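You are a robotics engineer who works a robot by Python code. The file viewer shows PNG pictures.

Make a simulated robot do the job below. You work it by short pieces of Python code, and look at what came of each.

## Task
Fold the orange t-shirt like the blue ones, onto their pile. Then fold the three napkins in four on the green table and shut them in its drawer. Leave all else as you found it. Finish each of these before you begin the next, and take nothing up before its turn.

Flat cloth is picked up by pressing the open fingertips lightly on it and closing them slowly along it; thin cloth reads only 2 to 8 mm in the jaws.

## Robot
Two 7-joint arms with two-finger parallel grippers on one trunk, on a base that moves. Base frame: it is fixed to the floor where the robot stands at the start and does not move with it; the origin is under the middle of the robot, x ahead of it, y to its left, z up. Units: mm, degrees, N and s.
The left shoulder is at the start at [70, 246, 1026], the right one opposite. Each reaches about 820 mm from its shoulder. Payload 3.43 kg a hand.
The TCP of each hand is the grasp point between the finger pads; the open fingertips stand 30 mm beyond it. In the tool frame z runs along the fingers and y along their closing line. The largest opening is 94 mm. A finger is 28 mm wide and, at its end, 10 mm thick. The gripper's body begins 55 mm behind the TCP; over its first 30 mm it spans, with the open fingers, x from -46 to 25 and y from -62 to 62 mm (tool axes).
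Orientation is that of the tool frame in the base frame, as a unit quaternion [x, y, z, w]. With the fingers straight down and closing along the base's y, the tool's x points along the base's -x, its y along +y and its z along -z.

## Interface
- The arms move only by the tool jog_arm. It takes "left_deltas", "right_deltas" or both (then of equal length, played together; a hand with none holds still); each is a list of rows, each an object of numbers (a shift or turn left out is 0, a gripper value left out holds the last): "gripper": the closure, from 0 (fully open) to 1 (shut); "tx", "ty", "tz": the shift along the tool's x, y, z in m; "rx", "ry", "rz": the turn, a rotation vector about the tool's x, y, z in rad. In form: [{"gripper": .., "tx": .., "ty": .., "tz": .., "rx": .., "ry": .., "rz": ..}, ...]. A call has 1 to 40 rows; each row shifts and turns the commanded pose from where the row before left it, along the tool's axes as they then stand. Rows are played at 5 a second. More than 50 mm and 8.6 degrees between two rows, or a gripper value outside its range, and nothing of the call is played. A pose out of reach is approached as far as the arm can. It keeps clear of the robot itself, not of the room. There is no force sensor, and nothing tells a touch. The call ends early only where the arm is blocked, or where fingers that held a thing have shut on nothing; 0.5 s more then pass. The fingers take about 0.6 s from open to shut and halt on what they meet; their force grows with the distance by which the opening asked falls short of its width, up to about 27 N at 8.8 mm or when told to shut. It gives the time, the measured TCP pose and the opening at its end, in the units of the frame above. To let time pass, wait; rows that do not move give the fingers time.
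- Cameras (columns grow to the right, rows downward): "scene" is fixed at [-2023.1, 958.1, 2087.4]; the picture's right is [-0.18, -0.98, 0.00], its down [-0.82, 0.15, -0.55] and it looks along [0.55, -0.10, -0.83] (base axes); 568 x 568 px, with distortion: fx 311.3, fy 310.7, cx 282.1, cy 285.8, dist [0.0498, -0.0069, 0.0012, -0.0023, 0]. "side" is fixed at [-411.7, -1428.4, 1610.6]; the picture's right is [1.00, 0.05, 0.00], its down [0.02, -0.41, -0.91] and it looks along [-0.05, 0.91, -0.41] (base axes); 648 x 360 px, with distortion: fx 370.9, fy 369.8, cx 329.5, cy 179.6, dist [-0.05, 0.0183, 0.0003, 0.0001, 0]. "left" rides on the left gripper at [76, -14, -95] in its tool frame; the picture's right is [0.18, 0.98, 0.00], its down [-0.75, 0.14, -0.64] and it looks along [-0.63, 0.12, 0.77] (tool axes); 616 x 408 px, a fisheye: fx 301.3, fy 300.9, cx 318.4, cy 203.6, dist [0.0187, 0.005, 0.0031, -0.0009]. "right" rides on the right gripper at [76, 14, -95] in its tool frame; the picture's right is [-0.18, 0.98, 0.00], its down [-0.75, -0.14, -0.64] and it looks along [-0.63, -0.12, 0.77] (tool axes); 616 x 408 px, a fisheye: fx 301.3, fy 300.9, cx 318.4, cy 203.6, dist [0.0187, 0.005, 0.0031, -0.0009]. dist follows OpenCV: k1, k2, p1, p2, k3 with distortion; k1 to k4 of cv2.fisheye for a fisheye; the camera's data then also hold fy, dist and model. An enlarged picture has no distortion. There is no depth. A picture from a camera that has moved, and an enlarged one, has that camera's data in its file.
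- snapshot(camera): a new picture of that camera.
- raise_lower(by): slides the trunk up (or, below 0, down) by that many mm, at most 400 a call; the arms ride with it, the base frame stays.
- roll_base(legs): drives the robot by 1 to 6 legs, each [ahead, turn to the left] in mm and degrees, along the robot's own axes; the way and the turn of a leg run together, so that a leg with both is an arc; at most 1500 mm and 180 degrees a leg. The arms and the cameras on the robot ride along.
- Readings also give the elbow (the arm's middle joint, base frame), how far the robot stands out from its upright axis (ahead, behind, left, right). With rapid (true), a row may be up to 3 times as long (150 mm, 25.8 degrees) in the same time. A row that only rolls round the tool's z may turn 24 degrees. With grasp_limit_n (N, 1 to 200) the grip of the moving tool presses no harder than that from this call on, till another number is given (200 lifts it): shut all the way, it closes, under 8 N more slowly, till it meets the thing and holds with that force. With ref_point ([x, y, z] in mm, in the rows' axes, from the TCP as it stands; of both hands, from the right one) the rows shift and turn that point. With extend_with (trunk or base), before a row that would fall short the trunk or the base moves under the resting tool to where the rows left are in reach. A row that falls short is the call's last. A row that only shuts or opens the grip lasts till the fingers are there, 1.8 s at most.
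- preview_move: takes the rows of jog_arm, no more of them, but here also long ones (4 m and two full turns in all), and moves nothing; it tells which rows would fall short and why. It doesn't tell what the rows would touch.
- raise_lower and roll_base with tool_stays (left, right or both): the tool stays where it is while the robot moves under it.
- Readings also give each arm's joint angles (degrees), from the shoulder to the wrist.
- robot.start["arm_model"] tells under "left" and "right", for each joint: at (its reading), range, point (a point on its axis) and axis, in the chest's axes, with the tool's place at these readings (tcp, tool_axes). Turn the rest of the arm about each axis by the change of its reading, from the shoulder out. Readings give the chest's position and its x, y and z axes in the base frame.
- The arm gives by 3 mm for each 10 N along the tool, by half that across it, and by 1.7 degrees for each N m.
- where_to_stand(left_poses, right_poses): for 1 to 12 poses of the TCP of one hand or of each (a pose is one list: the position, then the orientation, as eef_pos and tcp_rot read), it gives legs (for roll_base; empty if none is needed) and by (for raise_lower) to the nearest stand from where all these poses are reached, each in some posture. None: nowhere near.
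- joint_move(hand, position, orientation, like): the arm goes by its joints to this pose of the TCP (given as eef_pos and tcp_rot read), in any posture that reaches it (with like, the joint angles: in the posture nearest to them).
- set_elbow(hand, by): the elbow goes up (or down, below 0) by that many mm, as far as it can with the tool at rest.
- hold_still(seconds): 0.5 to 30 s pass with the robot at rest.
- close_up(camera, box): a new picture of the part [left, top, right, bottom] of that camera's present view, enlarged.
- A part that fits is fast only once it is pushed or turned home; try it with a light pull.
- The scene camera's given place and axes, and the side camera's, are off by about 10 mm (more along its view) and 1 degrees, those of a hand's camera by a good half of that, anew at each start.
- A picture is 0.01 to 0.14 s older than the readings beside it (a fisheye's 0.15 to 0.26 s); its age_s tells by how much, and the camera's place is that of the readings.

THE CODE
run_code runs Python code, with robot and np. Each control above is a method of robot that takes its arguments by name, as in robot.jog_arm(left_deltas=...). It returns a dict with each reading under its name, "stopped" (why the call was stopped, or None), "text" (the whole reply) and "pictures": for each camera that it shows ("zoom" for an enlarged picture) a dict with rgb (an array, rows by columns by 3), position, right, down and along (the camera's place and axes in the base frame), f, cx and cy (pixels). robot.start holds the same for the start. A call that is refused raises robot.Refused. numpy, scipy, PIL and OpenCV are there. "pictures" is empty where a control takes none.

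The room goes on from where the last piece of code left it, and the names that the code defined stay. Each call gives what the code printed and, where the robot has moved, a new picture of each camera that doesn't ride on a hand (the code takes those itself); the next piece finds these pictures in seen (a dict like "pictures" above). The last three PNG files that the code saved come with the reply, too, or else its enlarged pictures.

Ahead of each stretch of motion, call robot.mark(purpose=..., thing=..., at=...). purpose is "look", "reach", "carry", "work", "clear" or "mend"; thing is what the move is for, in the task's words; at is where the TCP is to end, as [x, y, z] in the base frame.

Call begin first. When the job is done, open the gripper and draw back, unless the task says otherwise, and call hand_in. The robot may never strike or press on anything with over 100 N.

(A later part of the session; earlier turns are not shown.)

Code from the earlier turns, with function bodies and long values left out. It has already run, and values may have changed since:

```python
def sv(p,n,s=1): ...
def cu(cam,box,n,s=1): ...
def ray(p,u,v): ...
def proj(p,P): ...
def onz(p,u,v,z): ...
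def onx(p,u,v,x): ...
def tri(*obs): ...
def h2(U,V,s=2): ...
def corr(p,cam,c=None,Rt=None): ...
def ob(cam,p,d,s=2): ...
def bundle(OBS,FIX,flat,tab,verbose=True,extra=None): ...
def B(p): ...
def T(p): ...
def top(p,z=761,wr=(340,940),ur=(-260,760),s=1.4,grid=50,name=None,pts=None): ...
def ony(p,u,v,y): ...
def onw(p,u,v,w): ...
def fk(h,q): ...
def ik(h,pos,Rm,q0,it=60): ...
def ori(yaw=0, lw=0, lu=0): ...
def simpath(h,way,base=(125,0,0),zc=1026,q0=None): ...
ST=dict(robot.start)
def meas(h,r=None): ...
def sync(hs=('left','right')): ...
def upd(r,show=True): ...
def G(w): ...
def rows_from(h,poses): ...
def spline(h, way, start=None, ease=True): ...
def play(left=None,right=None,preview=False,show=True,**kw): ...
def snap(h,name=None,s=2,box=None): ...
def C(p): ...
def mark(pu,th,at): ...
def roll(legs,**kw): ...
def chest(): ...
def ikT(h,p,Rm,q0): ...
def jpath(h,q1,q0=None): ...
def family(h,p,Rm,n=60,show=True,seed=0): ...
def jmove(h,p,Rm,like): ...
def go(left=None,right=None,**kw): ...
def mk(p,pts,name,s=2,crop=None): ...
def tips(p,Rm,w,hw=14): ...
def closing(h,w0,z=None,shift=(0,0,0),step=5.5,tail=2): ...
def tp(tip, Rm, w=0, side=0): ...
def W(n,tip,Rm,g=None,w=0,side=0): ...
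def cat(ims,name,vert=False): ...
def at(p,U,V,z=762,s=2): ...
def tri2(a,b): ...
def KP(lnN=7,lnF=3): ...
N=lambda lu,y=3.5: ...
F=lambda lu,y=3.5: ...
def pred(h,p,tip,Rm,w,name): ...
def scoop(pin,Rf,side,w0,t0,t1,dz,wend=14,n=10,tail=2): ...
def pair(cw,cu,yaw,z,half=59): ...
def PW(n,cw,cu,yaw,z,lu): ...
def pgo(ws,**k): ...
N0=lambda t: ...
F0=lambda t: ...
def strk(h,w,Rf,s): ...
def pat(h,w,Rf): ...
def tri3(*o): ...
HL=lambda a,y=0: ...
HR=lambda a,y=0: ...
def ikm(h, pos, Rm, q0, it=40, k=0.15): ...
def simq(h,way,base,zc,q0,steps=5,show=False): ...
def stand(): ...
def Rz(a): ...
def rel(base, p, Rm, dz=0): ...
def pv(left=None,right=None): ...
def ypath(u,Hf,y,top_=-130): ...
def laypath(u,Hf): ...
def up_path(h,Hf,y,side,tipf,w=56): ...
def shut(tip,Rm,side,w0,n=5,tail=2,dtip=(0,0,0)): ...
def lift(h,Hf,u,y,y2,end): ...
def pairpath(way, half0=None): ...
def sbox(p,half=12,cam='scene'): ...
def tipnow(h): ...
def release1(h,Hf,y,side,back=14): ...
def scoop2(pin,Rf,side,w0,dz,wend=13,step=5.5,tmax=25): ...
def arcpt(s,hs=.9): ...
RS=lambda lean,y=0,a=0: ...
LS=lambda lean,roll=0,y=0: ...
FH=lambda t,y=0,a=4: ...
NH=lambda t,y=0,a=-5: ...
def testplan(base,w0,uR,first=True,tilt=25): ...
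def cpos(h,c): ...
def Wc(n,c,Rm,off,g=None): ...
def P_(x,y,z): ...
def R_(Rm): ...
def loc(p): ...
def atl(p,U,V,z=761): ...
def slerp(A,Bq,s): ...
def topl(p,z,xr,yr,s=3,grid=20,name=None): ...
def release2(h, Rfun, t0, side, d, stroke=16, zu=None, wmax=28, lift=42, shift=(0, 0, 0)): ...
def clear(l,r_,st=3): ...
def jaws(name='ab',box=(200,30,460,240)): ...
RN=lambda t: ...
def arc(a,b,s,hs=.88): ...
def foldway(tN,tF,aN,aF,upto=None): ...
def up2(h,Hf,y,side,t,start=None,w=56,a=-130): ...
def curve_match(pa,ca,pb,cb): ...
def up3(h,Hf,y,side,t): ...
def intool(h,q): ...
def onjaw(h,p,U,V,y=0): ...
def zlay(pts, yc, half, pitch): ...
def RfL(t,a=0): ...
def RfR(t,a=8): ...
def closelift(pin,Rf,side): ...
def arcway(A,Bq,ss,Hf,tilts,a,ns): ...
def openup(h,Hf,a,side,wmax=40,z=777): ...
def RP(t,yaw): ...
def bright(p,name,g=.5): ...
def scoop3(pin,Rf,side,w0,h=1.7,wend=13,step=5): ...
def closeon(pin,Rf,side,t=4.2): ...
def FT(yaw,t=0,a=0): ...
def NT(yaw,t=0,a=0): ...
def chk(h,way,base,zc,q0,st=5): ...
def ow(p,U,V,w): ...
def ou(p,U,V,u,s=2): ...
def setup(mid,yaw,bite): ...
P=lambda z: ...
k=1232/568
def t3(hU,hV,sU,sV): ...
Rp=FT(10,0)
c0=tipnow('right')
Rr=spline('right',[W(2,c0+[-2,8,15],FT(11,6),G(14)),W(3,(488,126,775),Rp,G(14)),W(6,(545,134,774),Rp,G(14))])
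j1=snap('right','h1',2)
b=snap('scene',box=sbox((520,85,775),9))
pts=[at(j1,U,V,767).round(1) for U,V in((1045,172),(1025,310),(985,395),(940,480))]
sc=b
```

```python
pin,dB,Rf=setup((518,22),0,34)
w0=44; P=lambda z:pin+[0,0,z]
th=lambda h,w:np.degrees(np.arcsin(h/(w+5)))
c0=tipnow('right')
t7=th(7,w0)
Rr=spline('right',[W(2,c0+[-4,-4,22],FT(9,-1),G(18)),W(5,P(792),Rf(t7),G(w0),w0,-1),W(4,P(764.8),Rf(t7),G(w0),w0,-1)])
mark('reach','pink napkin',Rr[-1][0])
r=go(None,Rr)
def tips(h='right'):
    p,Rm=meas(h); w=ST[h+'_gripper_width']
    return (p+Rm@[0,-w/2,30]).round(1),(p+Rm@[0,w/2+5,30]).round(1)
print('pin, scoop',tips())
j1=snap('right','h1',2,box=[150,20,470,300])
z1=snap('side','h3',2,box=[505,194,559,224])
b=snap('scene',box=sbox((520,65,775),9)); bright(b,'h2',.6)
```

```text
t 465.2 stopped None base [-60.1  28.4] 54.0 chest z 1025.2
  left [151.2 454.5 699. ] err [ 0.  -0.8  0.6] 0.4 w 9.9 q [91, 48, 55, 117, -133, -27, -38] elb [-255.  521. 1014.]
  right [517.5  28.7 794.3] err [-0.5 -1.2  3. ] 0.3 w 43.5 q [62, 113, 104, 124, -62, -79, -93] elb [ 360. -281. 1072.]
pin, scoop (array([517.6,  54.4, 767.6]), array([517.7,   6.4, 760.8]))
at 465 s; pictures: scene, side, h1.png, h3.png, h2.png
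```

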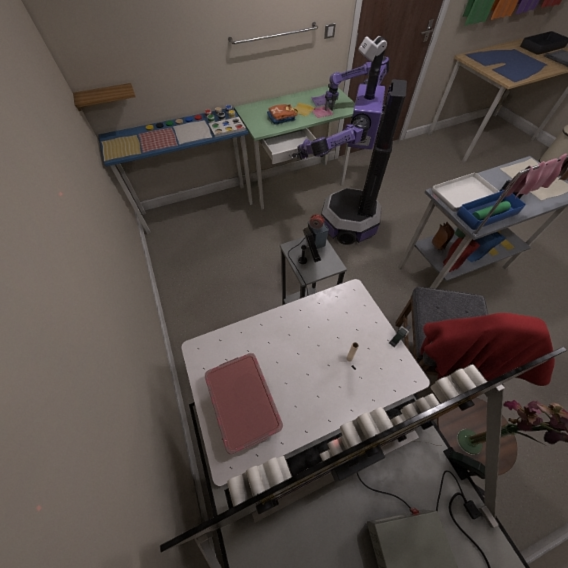

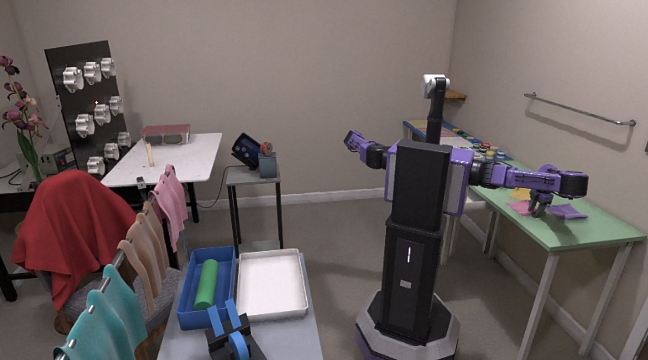

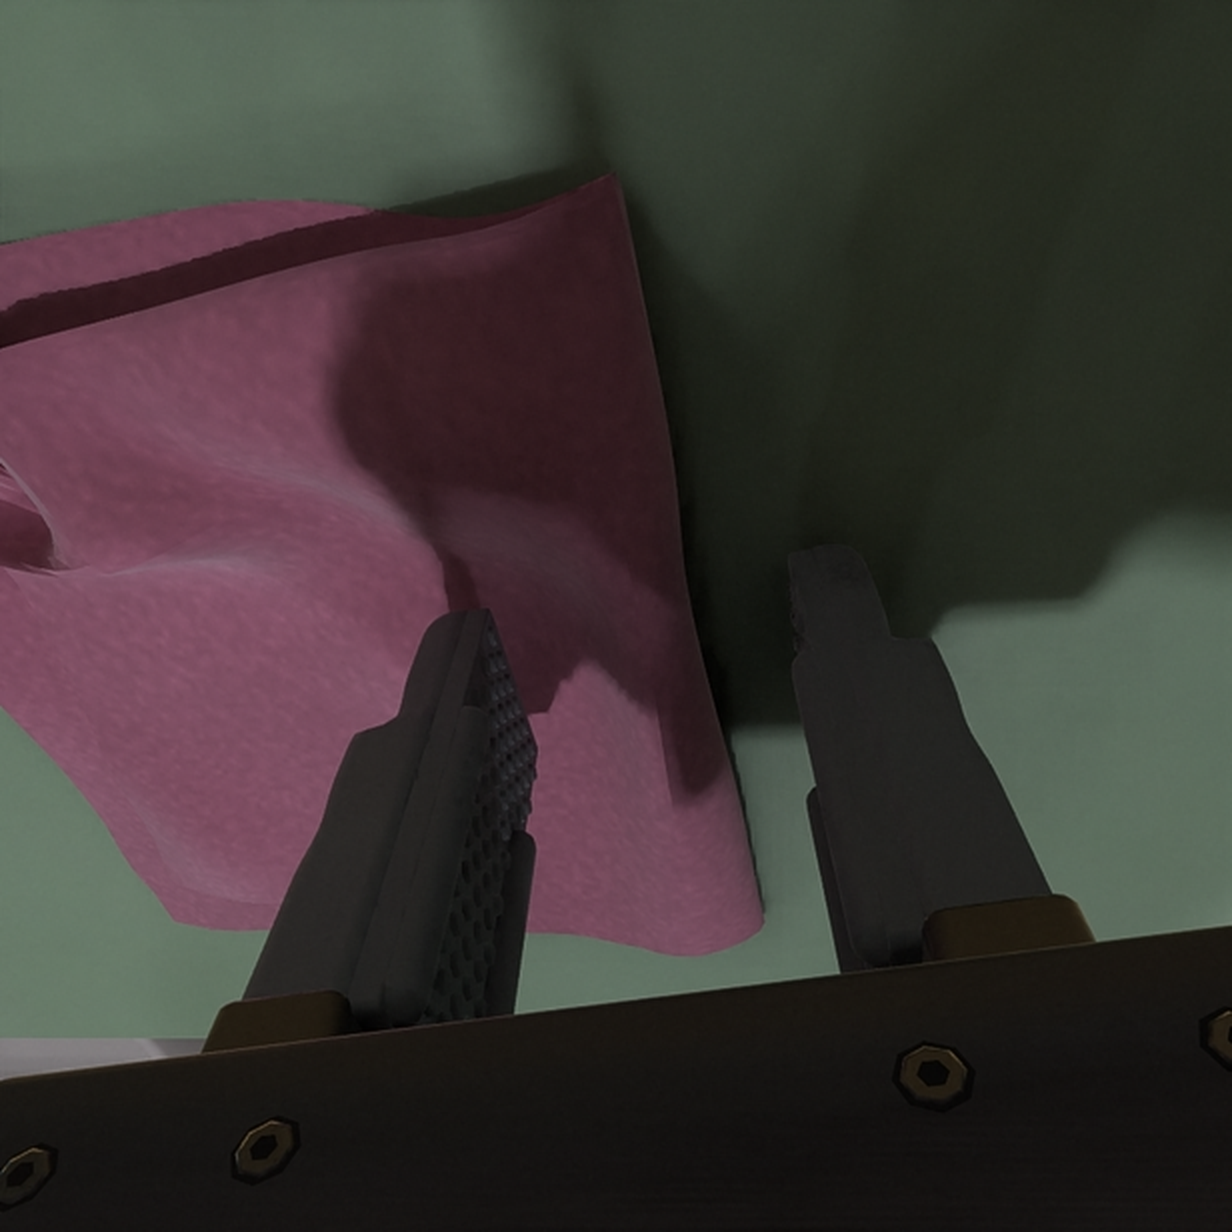

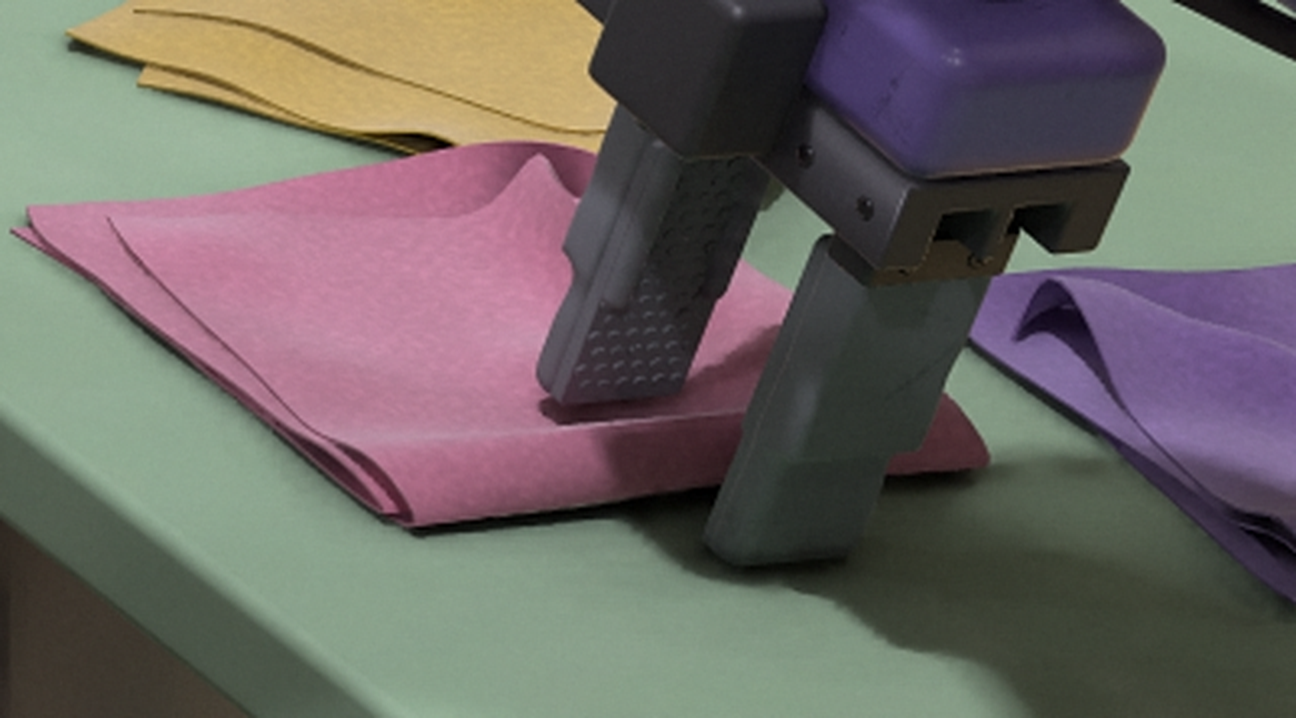

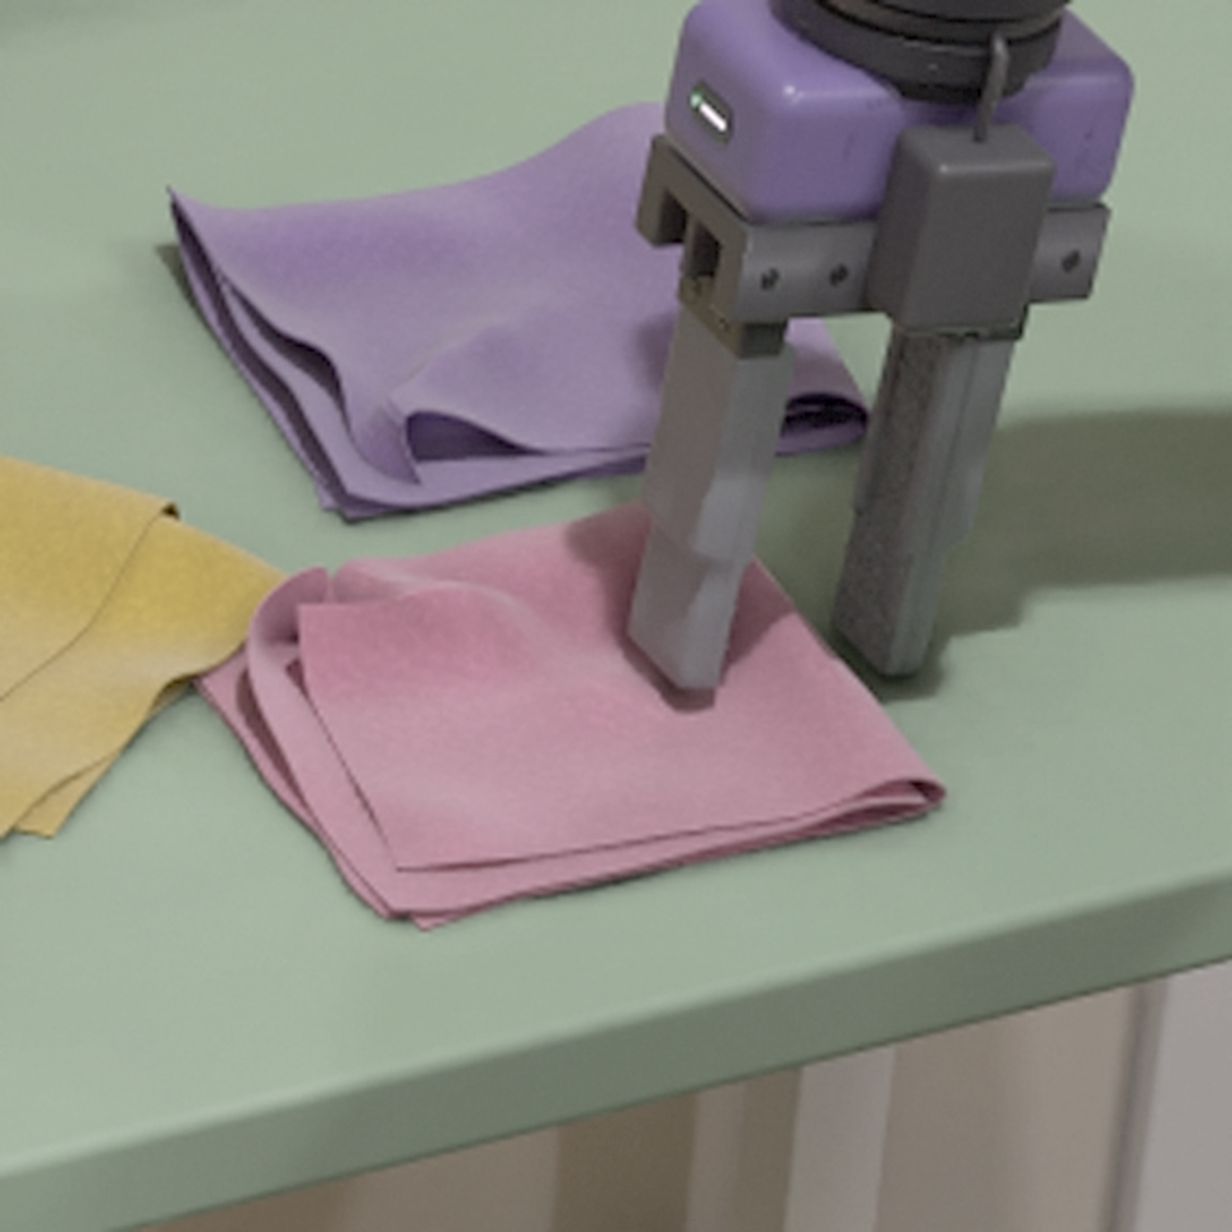

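```python
ZT=760.8
def scp(pin,Rf,w0,wend,h=2.4,press=3.4,step=5,tmax=7.5,zt=ZT):
    n=int(np.ceil((w0-wend)/step)); out=[]
    for w in np.linspace(w0,wend,n+1)[1:]:
        t=min(th(h,w),tmax); z=zt-press+(w+5)*np.sin(np.radians(t))
        out.append((tp([pin[0],pin[1],z],Rf(t),w,-1),Rf(t),G(w)))
    return out
pin,dB,Rf=setup((518,22),0,50); w0=58
P=lambda z:pin+[0,0,z]
Rr=spline('right',[W(3,P(772),Rf(7),G(w0),w0,-1),W(3,P(ZT-3.4+2.4),Rf(th(2.4,w0)),G(w0),w0,-1)])
Rr+=scp(pin,Rf,w0,26,step=4.6)
r=go(None,Rr)
print('pin, scoop',tips())
j1=snap('right','h1',2,box=[150,20,470,300])
z1=snap('side','h3',2,box=[505,194,559,224])
b=snap('scene',box=sbox((520,65,775),9)); bright(b,'h2',.6)
```

```text
t 468.0 stopped None base [-60.1  28.4] 54.0 chest z 1025.1
  left [150.9 454.4 699. ] err [-0.3 -0.9  0.6] 0.4 w 9.9 q [91, 48, 55, 117, -133, -27, -38] elb [-255.  521. 1014.]
  right [517.5  53.8 791.6] err [-0.5 -2.9  2.9] 0.5 w 26.9 q [61, 106, 107, 122, -63, -87, -84] elb [ 387. -259. 1057.]
pin, scoop (array([517.6,  69.3, 762.6]), array([517.7,  37.5, 760.4]))
at 468 s; pictures: scene, side, h1.png, h3.png, h2.png
```

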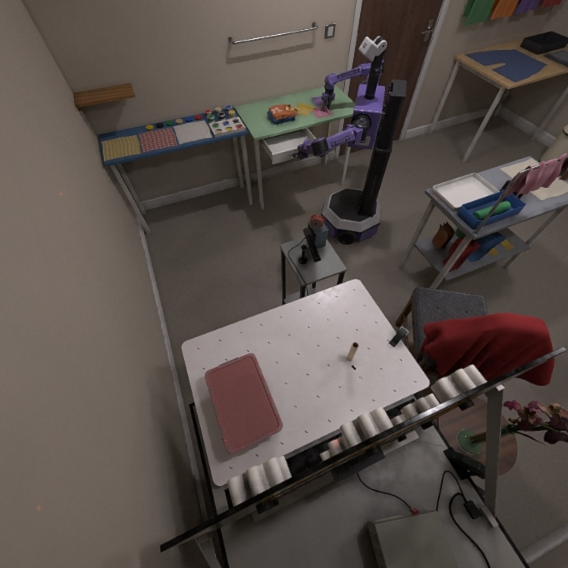

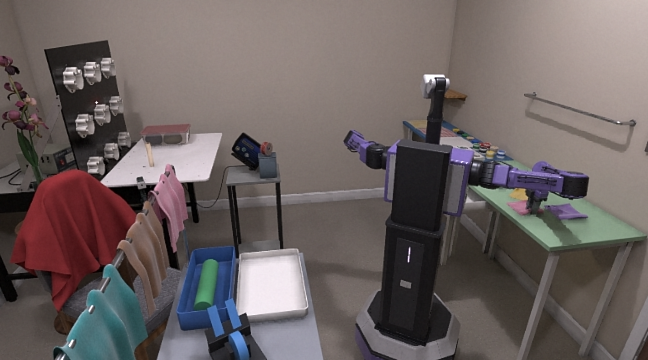

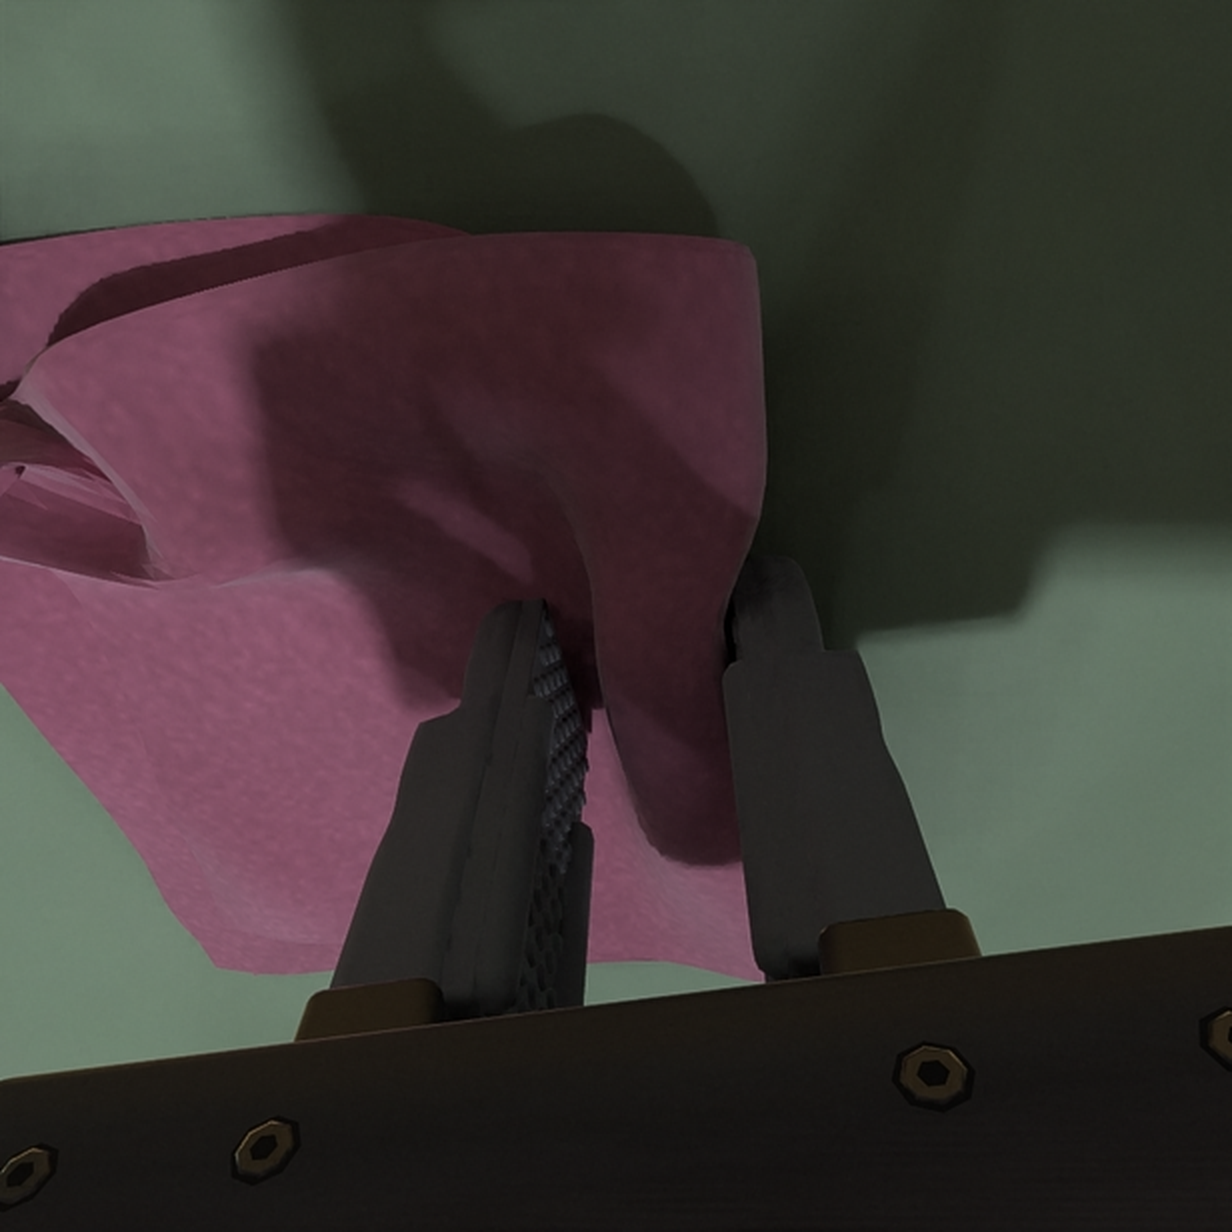

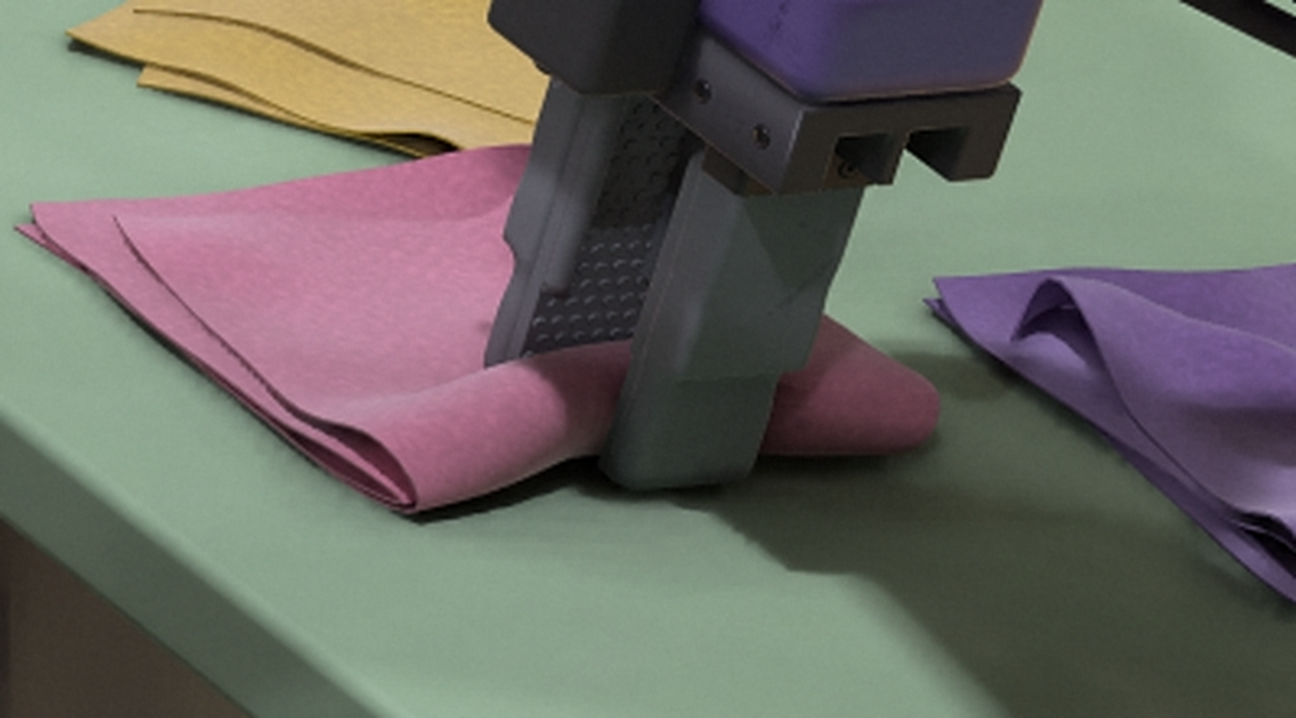

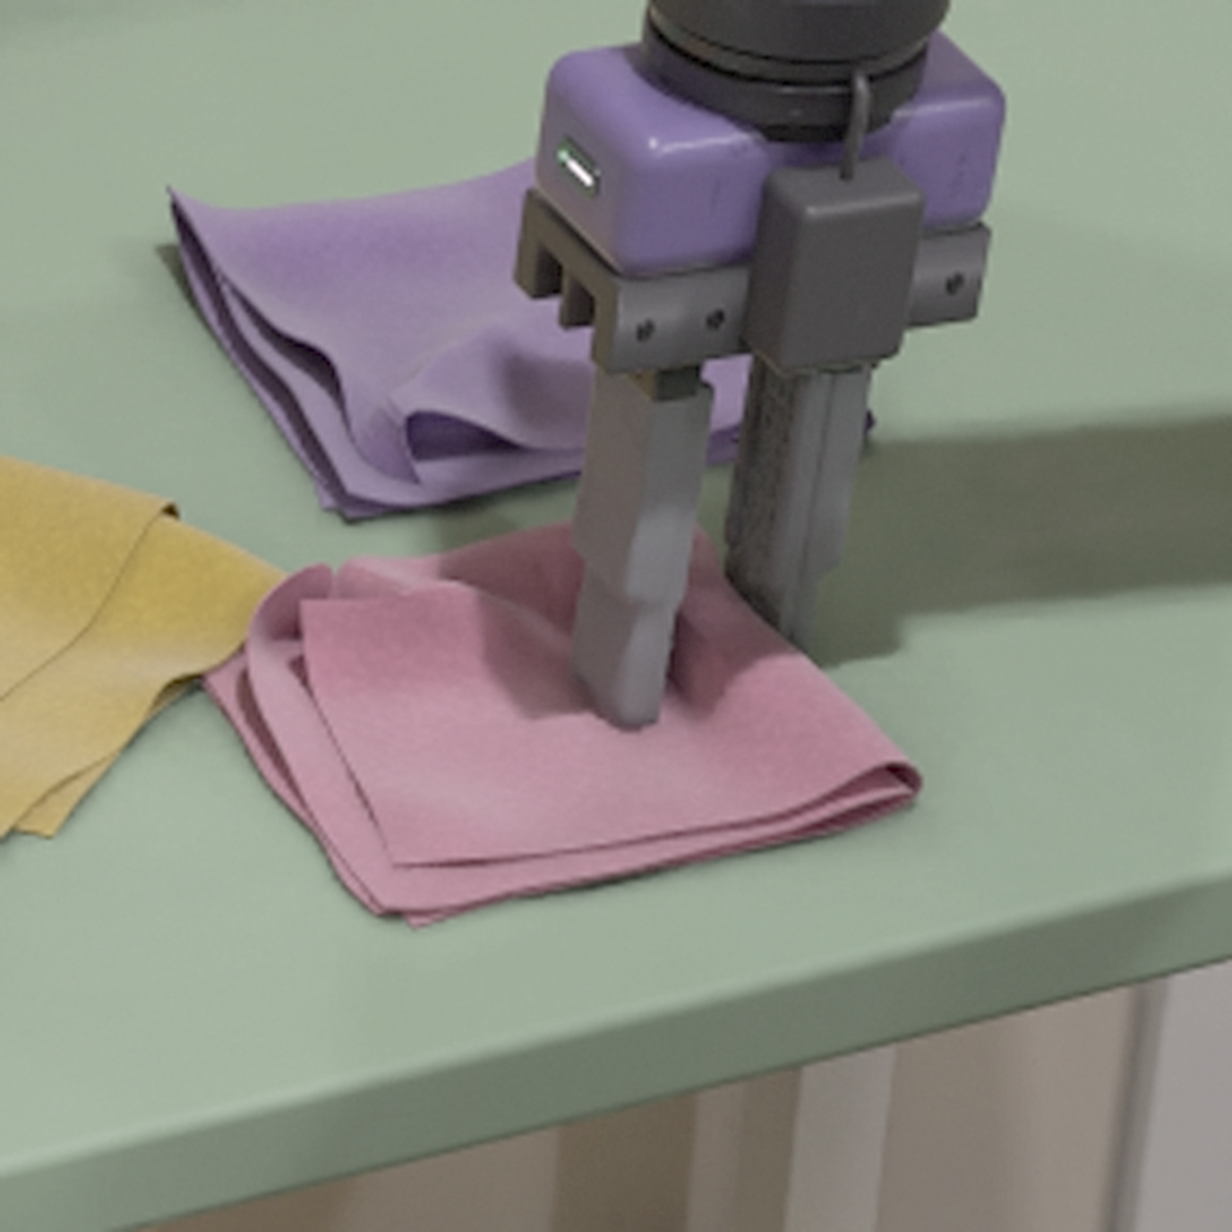

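```python
Rr=scp(pin,Rf,26,13,step=4.4,press=2.8)
pz=P(761.0)
Rr+=[(tp(pz,Rf(7.5),8,-1),Rf(7.5),1.0),(tp(pz+[0,0,.5],Rf(7.5),5,-1),Rf(7.5),1.0),(tp(pz+[0,0,1],Rf(7.5),5,-1),Rf(7.5),1.0)]
r=go(None,Rr)
c0=tipnow('right')
Rr=spline('right',[W(6,c0+[-6,12,50],FT(0,-8))])
mark('carry','pink napkin',Rr[-1][0])
r=go(None,Rr)
j1=snap('right','h1',2)
z1=snap('side','h3',2,box=[505,190,559,220])
b=snap('scene',box=sbox((515,80,790),9)); bright(b,'h2',.6)
```

```text
t 469.6 stopped None base [-60.   28.5] 54.0 chest z 1025.0
  left [150.8 454.5 699. ] err [-0.4 -0.8  0.6] 0.4 w 9.9 q [92, 48, 55, 117, -133, -27, -38] elb [-256.  521. 1014.]
  right [517.7  65.4 792.1] err [-0.3 -0.2  0.7] 0.3 w 12.5 q [62, 106, 106, 122, -63, -83, -86] elb [ 387. -260. 1056.]
t 471.2 stopped None base [-60.1  28.4] 54.0 chest z 1025.1
  left [151.1 454.5 699. ] err [-0.1 -0.8  0.6] 0.3 w 9.9 q [92, 48, 55, 117, -133, -27, -38] elb [-255.  521. 1014.]
  right [511.4  76.6 841.6] err [-0.6 -0.8  0.2] 0.1 w 12.2 q [65, 106, 112, 124, -56, -92, -80] elb [ 385. -260. 1057.]
at 471 s; pictures: scene, side, h1.png, h3.png, h2.png
```

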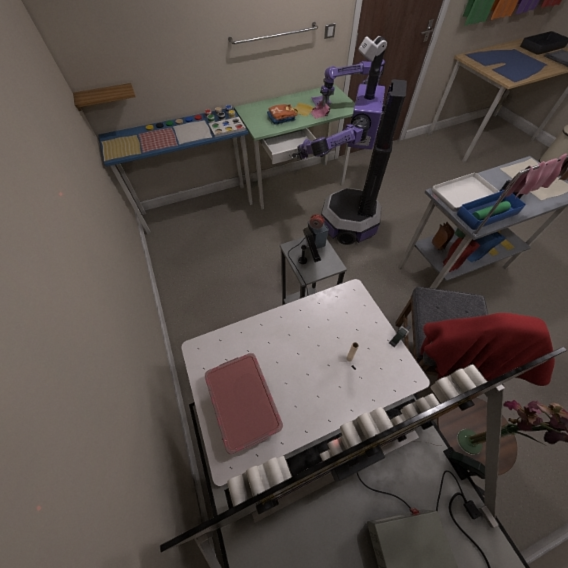

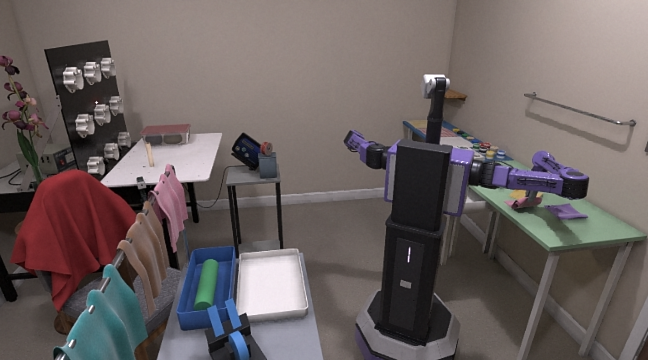

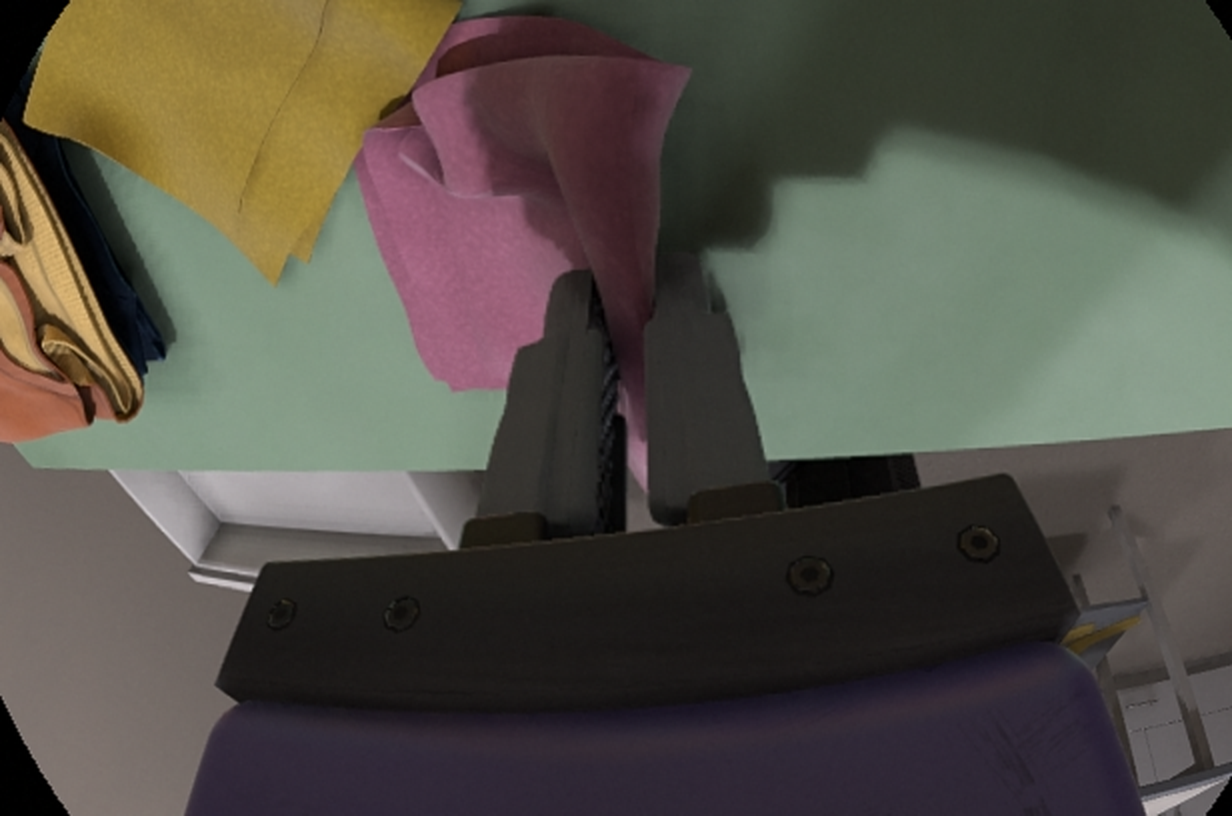

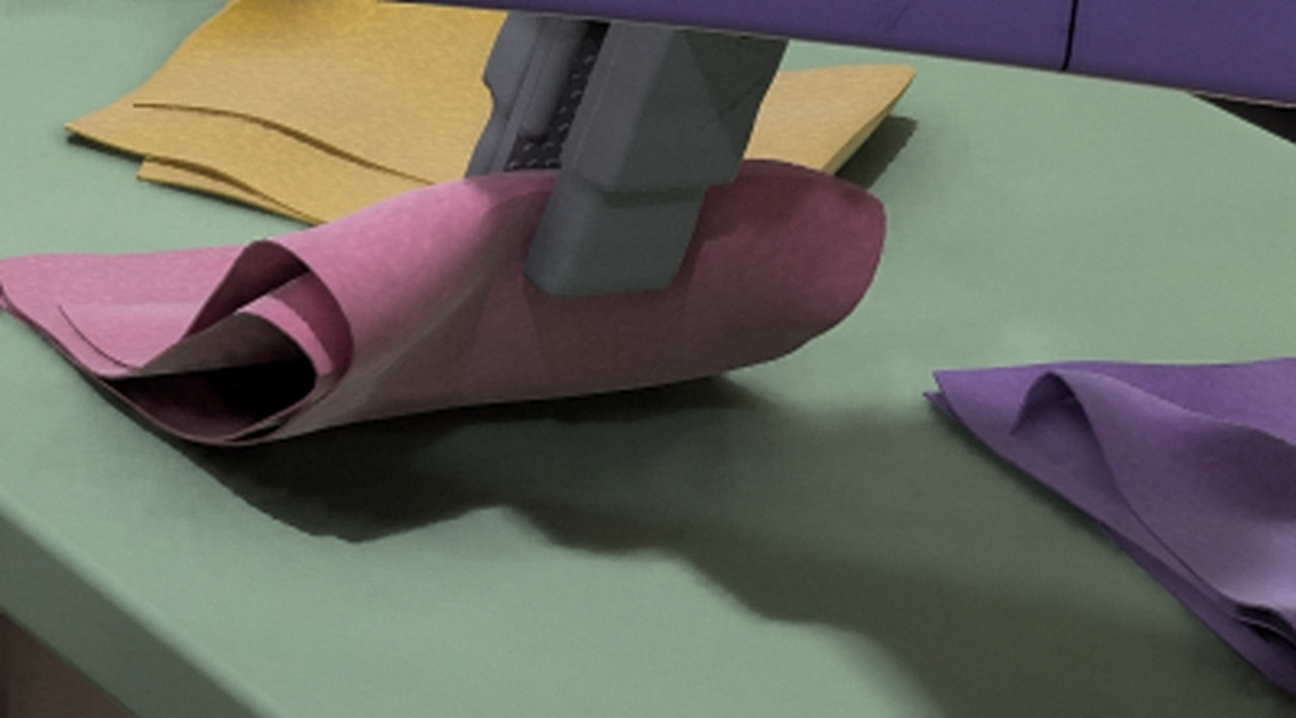

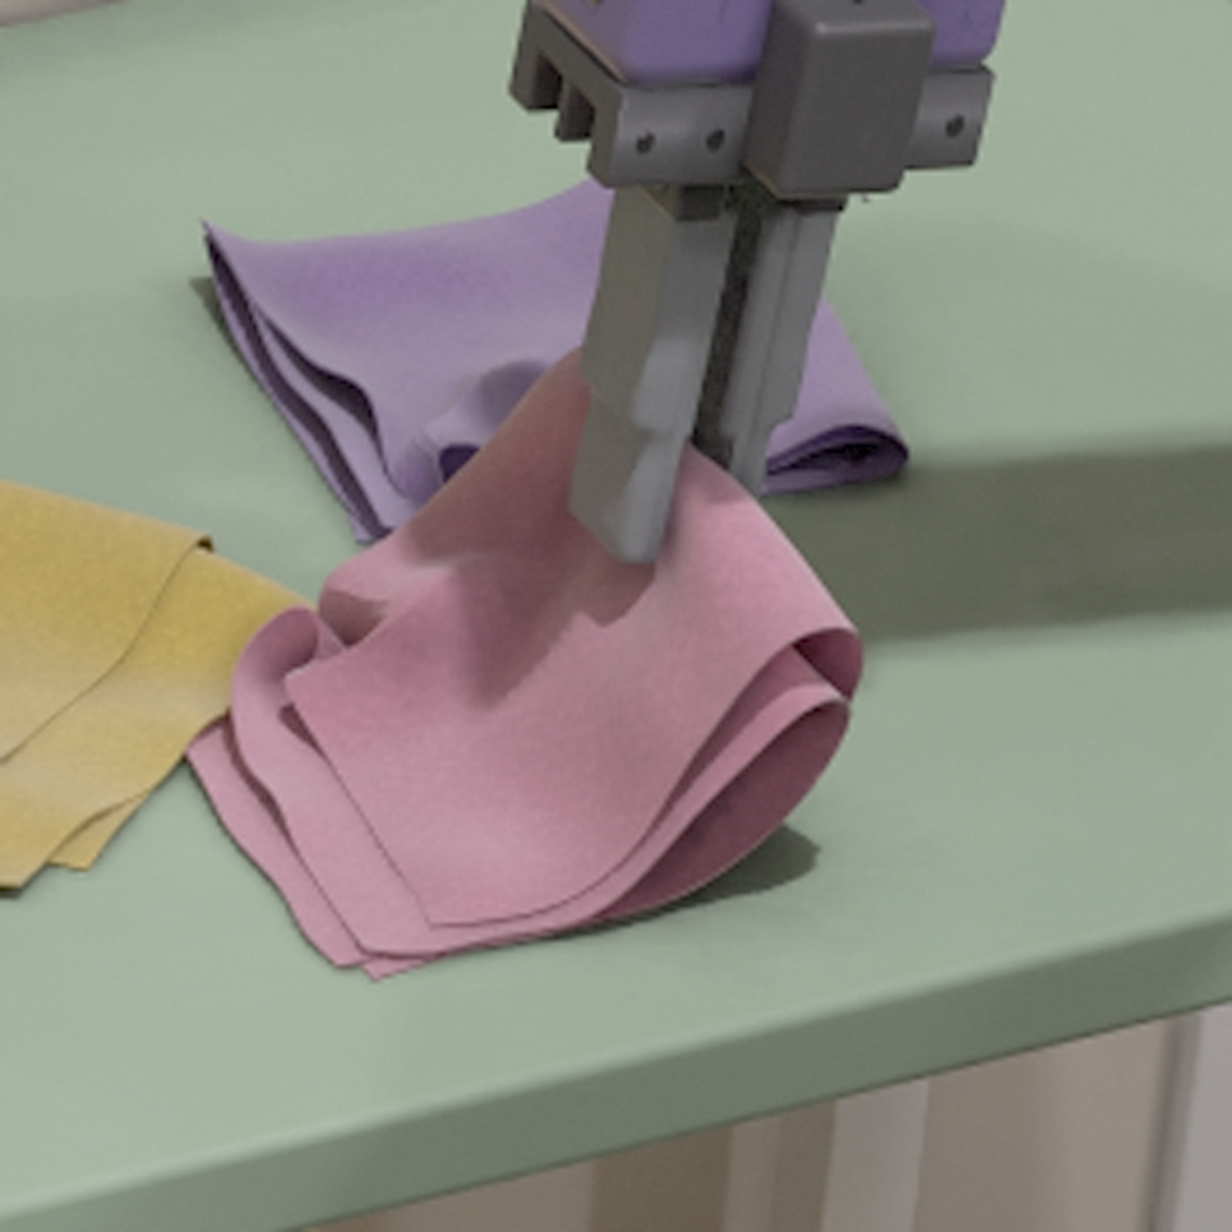

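```python
c0=tipnow('right')
Rr=spline('right',[W(6,(503,108,872),FT(0,-6)),W(4,(470,130,903),FT(0,-6)),W(7,(365,225,900),FT(0,-8)),W(7,(305,400,865),FT(0,-12))])
print(simq('right',[(x[0],x[1]) for x in (Rr[5],Rr[9],Rr[16],Rr[-1])]+[(tp(p_,R__),R__) for p_,R__ in(((295,590,790),FT(0,-18)),((295,590,760),FT(0,-20)),((295,540,690),FT(0,-20)),((295,520,668),FT(0,-20)))],stand(),1025,ST['right_joint angles'],4,True))
play(None,Rr,preview=True)
```

```text
right [503. 105. 902.] err 0.2 [  91.   96.  100.  121.  -45. -115.  -62.] marg 23.0 4 elbow [ 414. -233. 1030.] wrist [ 503.   85. 1091.]
right [470. 127. 933.] err 0.0 [  98.   92.  100.  124.  -38. -122.  -50.] marg 20.0 4 elbow [ 427. -214. 1033.] wrist [ 470.  107. 1122.]
right [365. 221. 930.] err 0.0 [ 104.   71.   93.  128.  -43. -113.  -31.] marg 16.0 4 elbow [ 463. -121. 1055.] wrist [ 365.  194. 1118.]
right [305. 394. 894.] err 0.1 [100.  37.  88. 103. -58. -98. -30.] marg 41.0 4 elbow [ 447.   50. 1066.] wrist [ 305.  354. 1080.]
right [295. 581. 819.] err 0.0 [ 89.   1.  87.  49. -69. -82. -54.] marg 24.0 2 elbow [ 332.  189. 1018.] wrist [295. 522. 999.]
right [295. 580. 788.] err 0.1 [ 86.   3.  85.  51. -73. -76. -55.] marg 26.0 2 elbow [ 338.  184. 1003.] wrist [295. 515. 967.]
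right [295. 530. 718.] err 0.0 [ 82.  13.  80.  68. -82. -67. -49.] marg 36.0 2 elbow [377. 150. 980.] wrist [295. 465. 897.]
right [295. 510. 696.] err 0.1 [ 81.  16.  78.  73. -86. -65. -46.] marg 39.0 2 elbow [388. 137. 973.] wrist [295. 445. 875.]
(np.float64(0.18450681040377384), np.float64(15.626460296026721), array([ 80.7,  16.1,  77.9,  72.6, -85.9, -64.6, -46.4]))
right_deltas 24 rows, max 33.1 0.6
every row is in reach
at 471 s; pictures: scene, side
```

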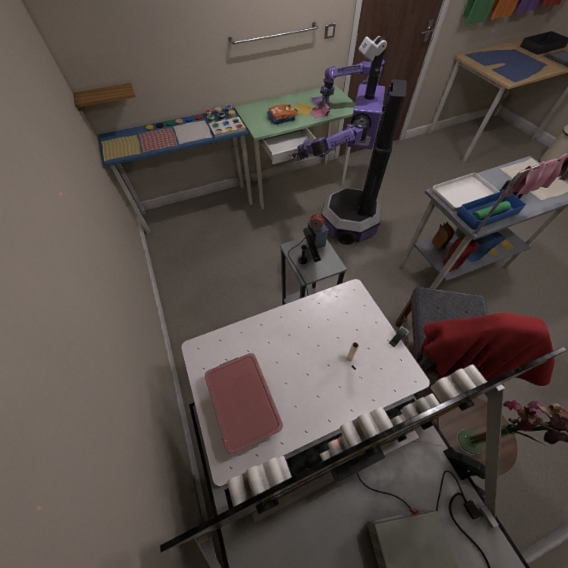

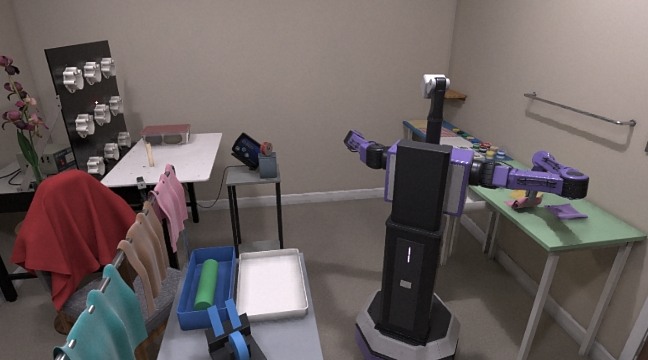

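```python
Rr=spline('right',[W(6,(503,106,868),FT(0,-6)),W(4,(478,122,896),FT(0,-6))])
mark('carry','pink napkin',Rr[-1][0])
r=go(None,Rr)
j1=snap('right','h1',2)
z1=snap('side','h3',2,box=[485,165,575,215])
b=snap('scene',box=sbox((480,125,840),12)); bright(b,'h2',.6)
```

```text
t 473.8 stopped None base [-60.1  28.4] 54.0 chest z 1025.1
  left [151.2 454.5 699. ] err [ 0.  -0.8  0.6] 0.4 w 9.9 q [92, 48, 55, 117, -133, -27, -38] elb [-255.  521. 1014.]
  right [477.4 118.  926.1] err [-0.6 -0.9  0.3] 0.3 w 12.2 q [70, 95, 126, 124, -40, -118, -56] elb [ 417. -224. 1041.]
at 475 s; pictures: scene, side, h1.png, h3.png, h2.png
```

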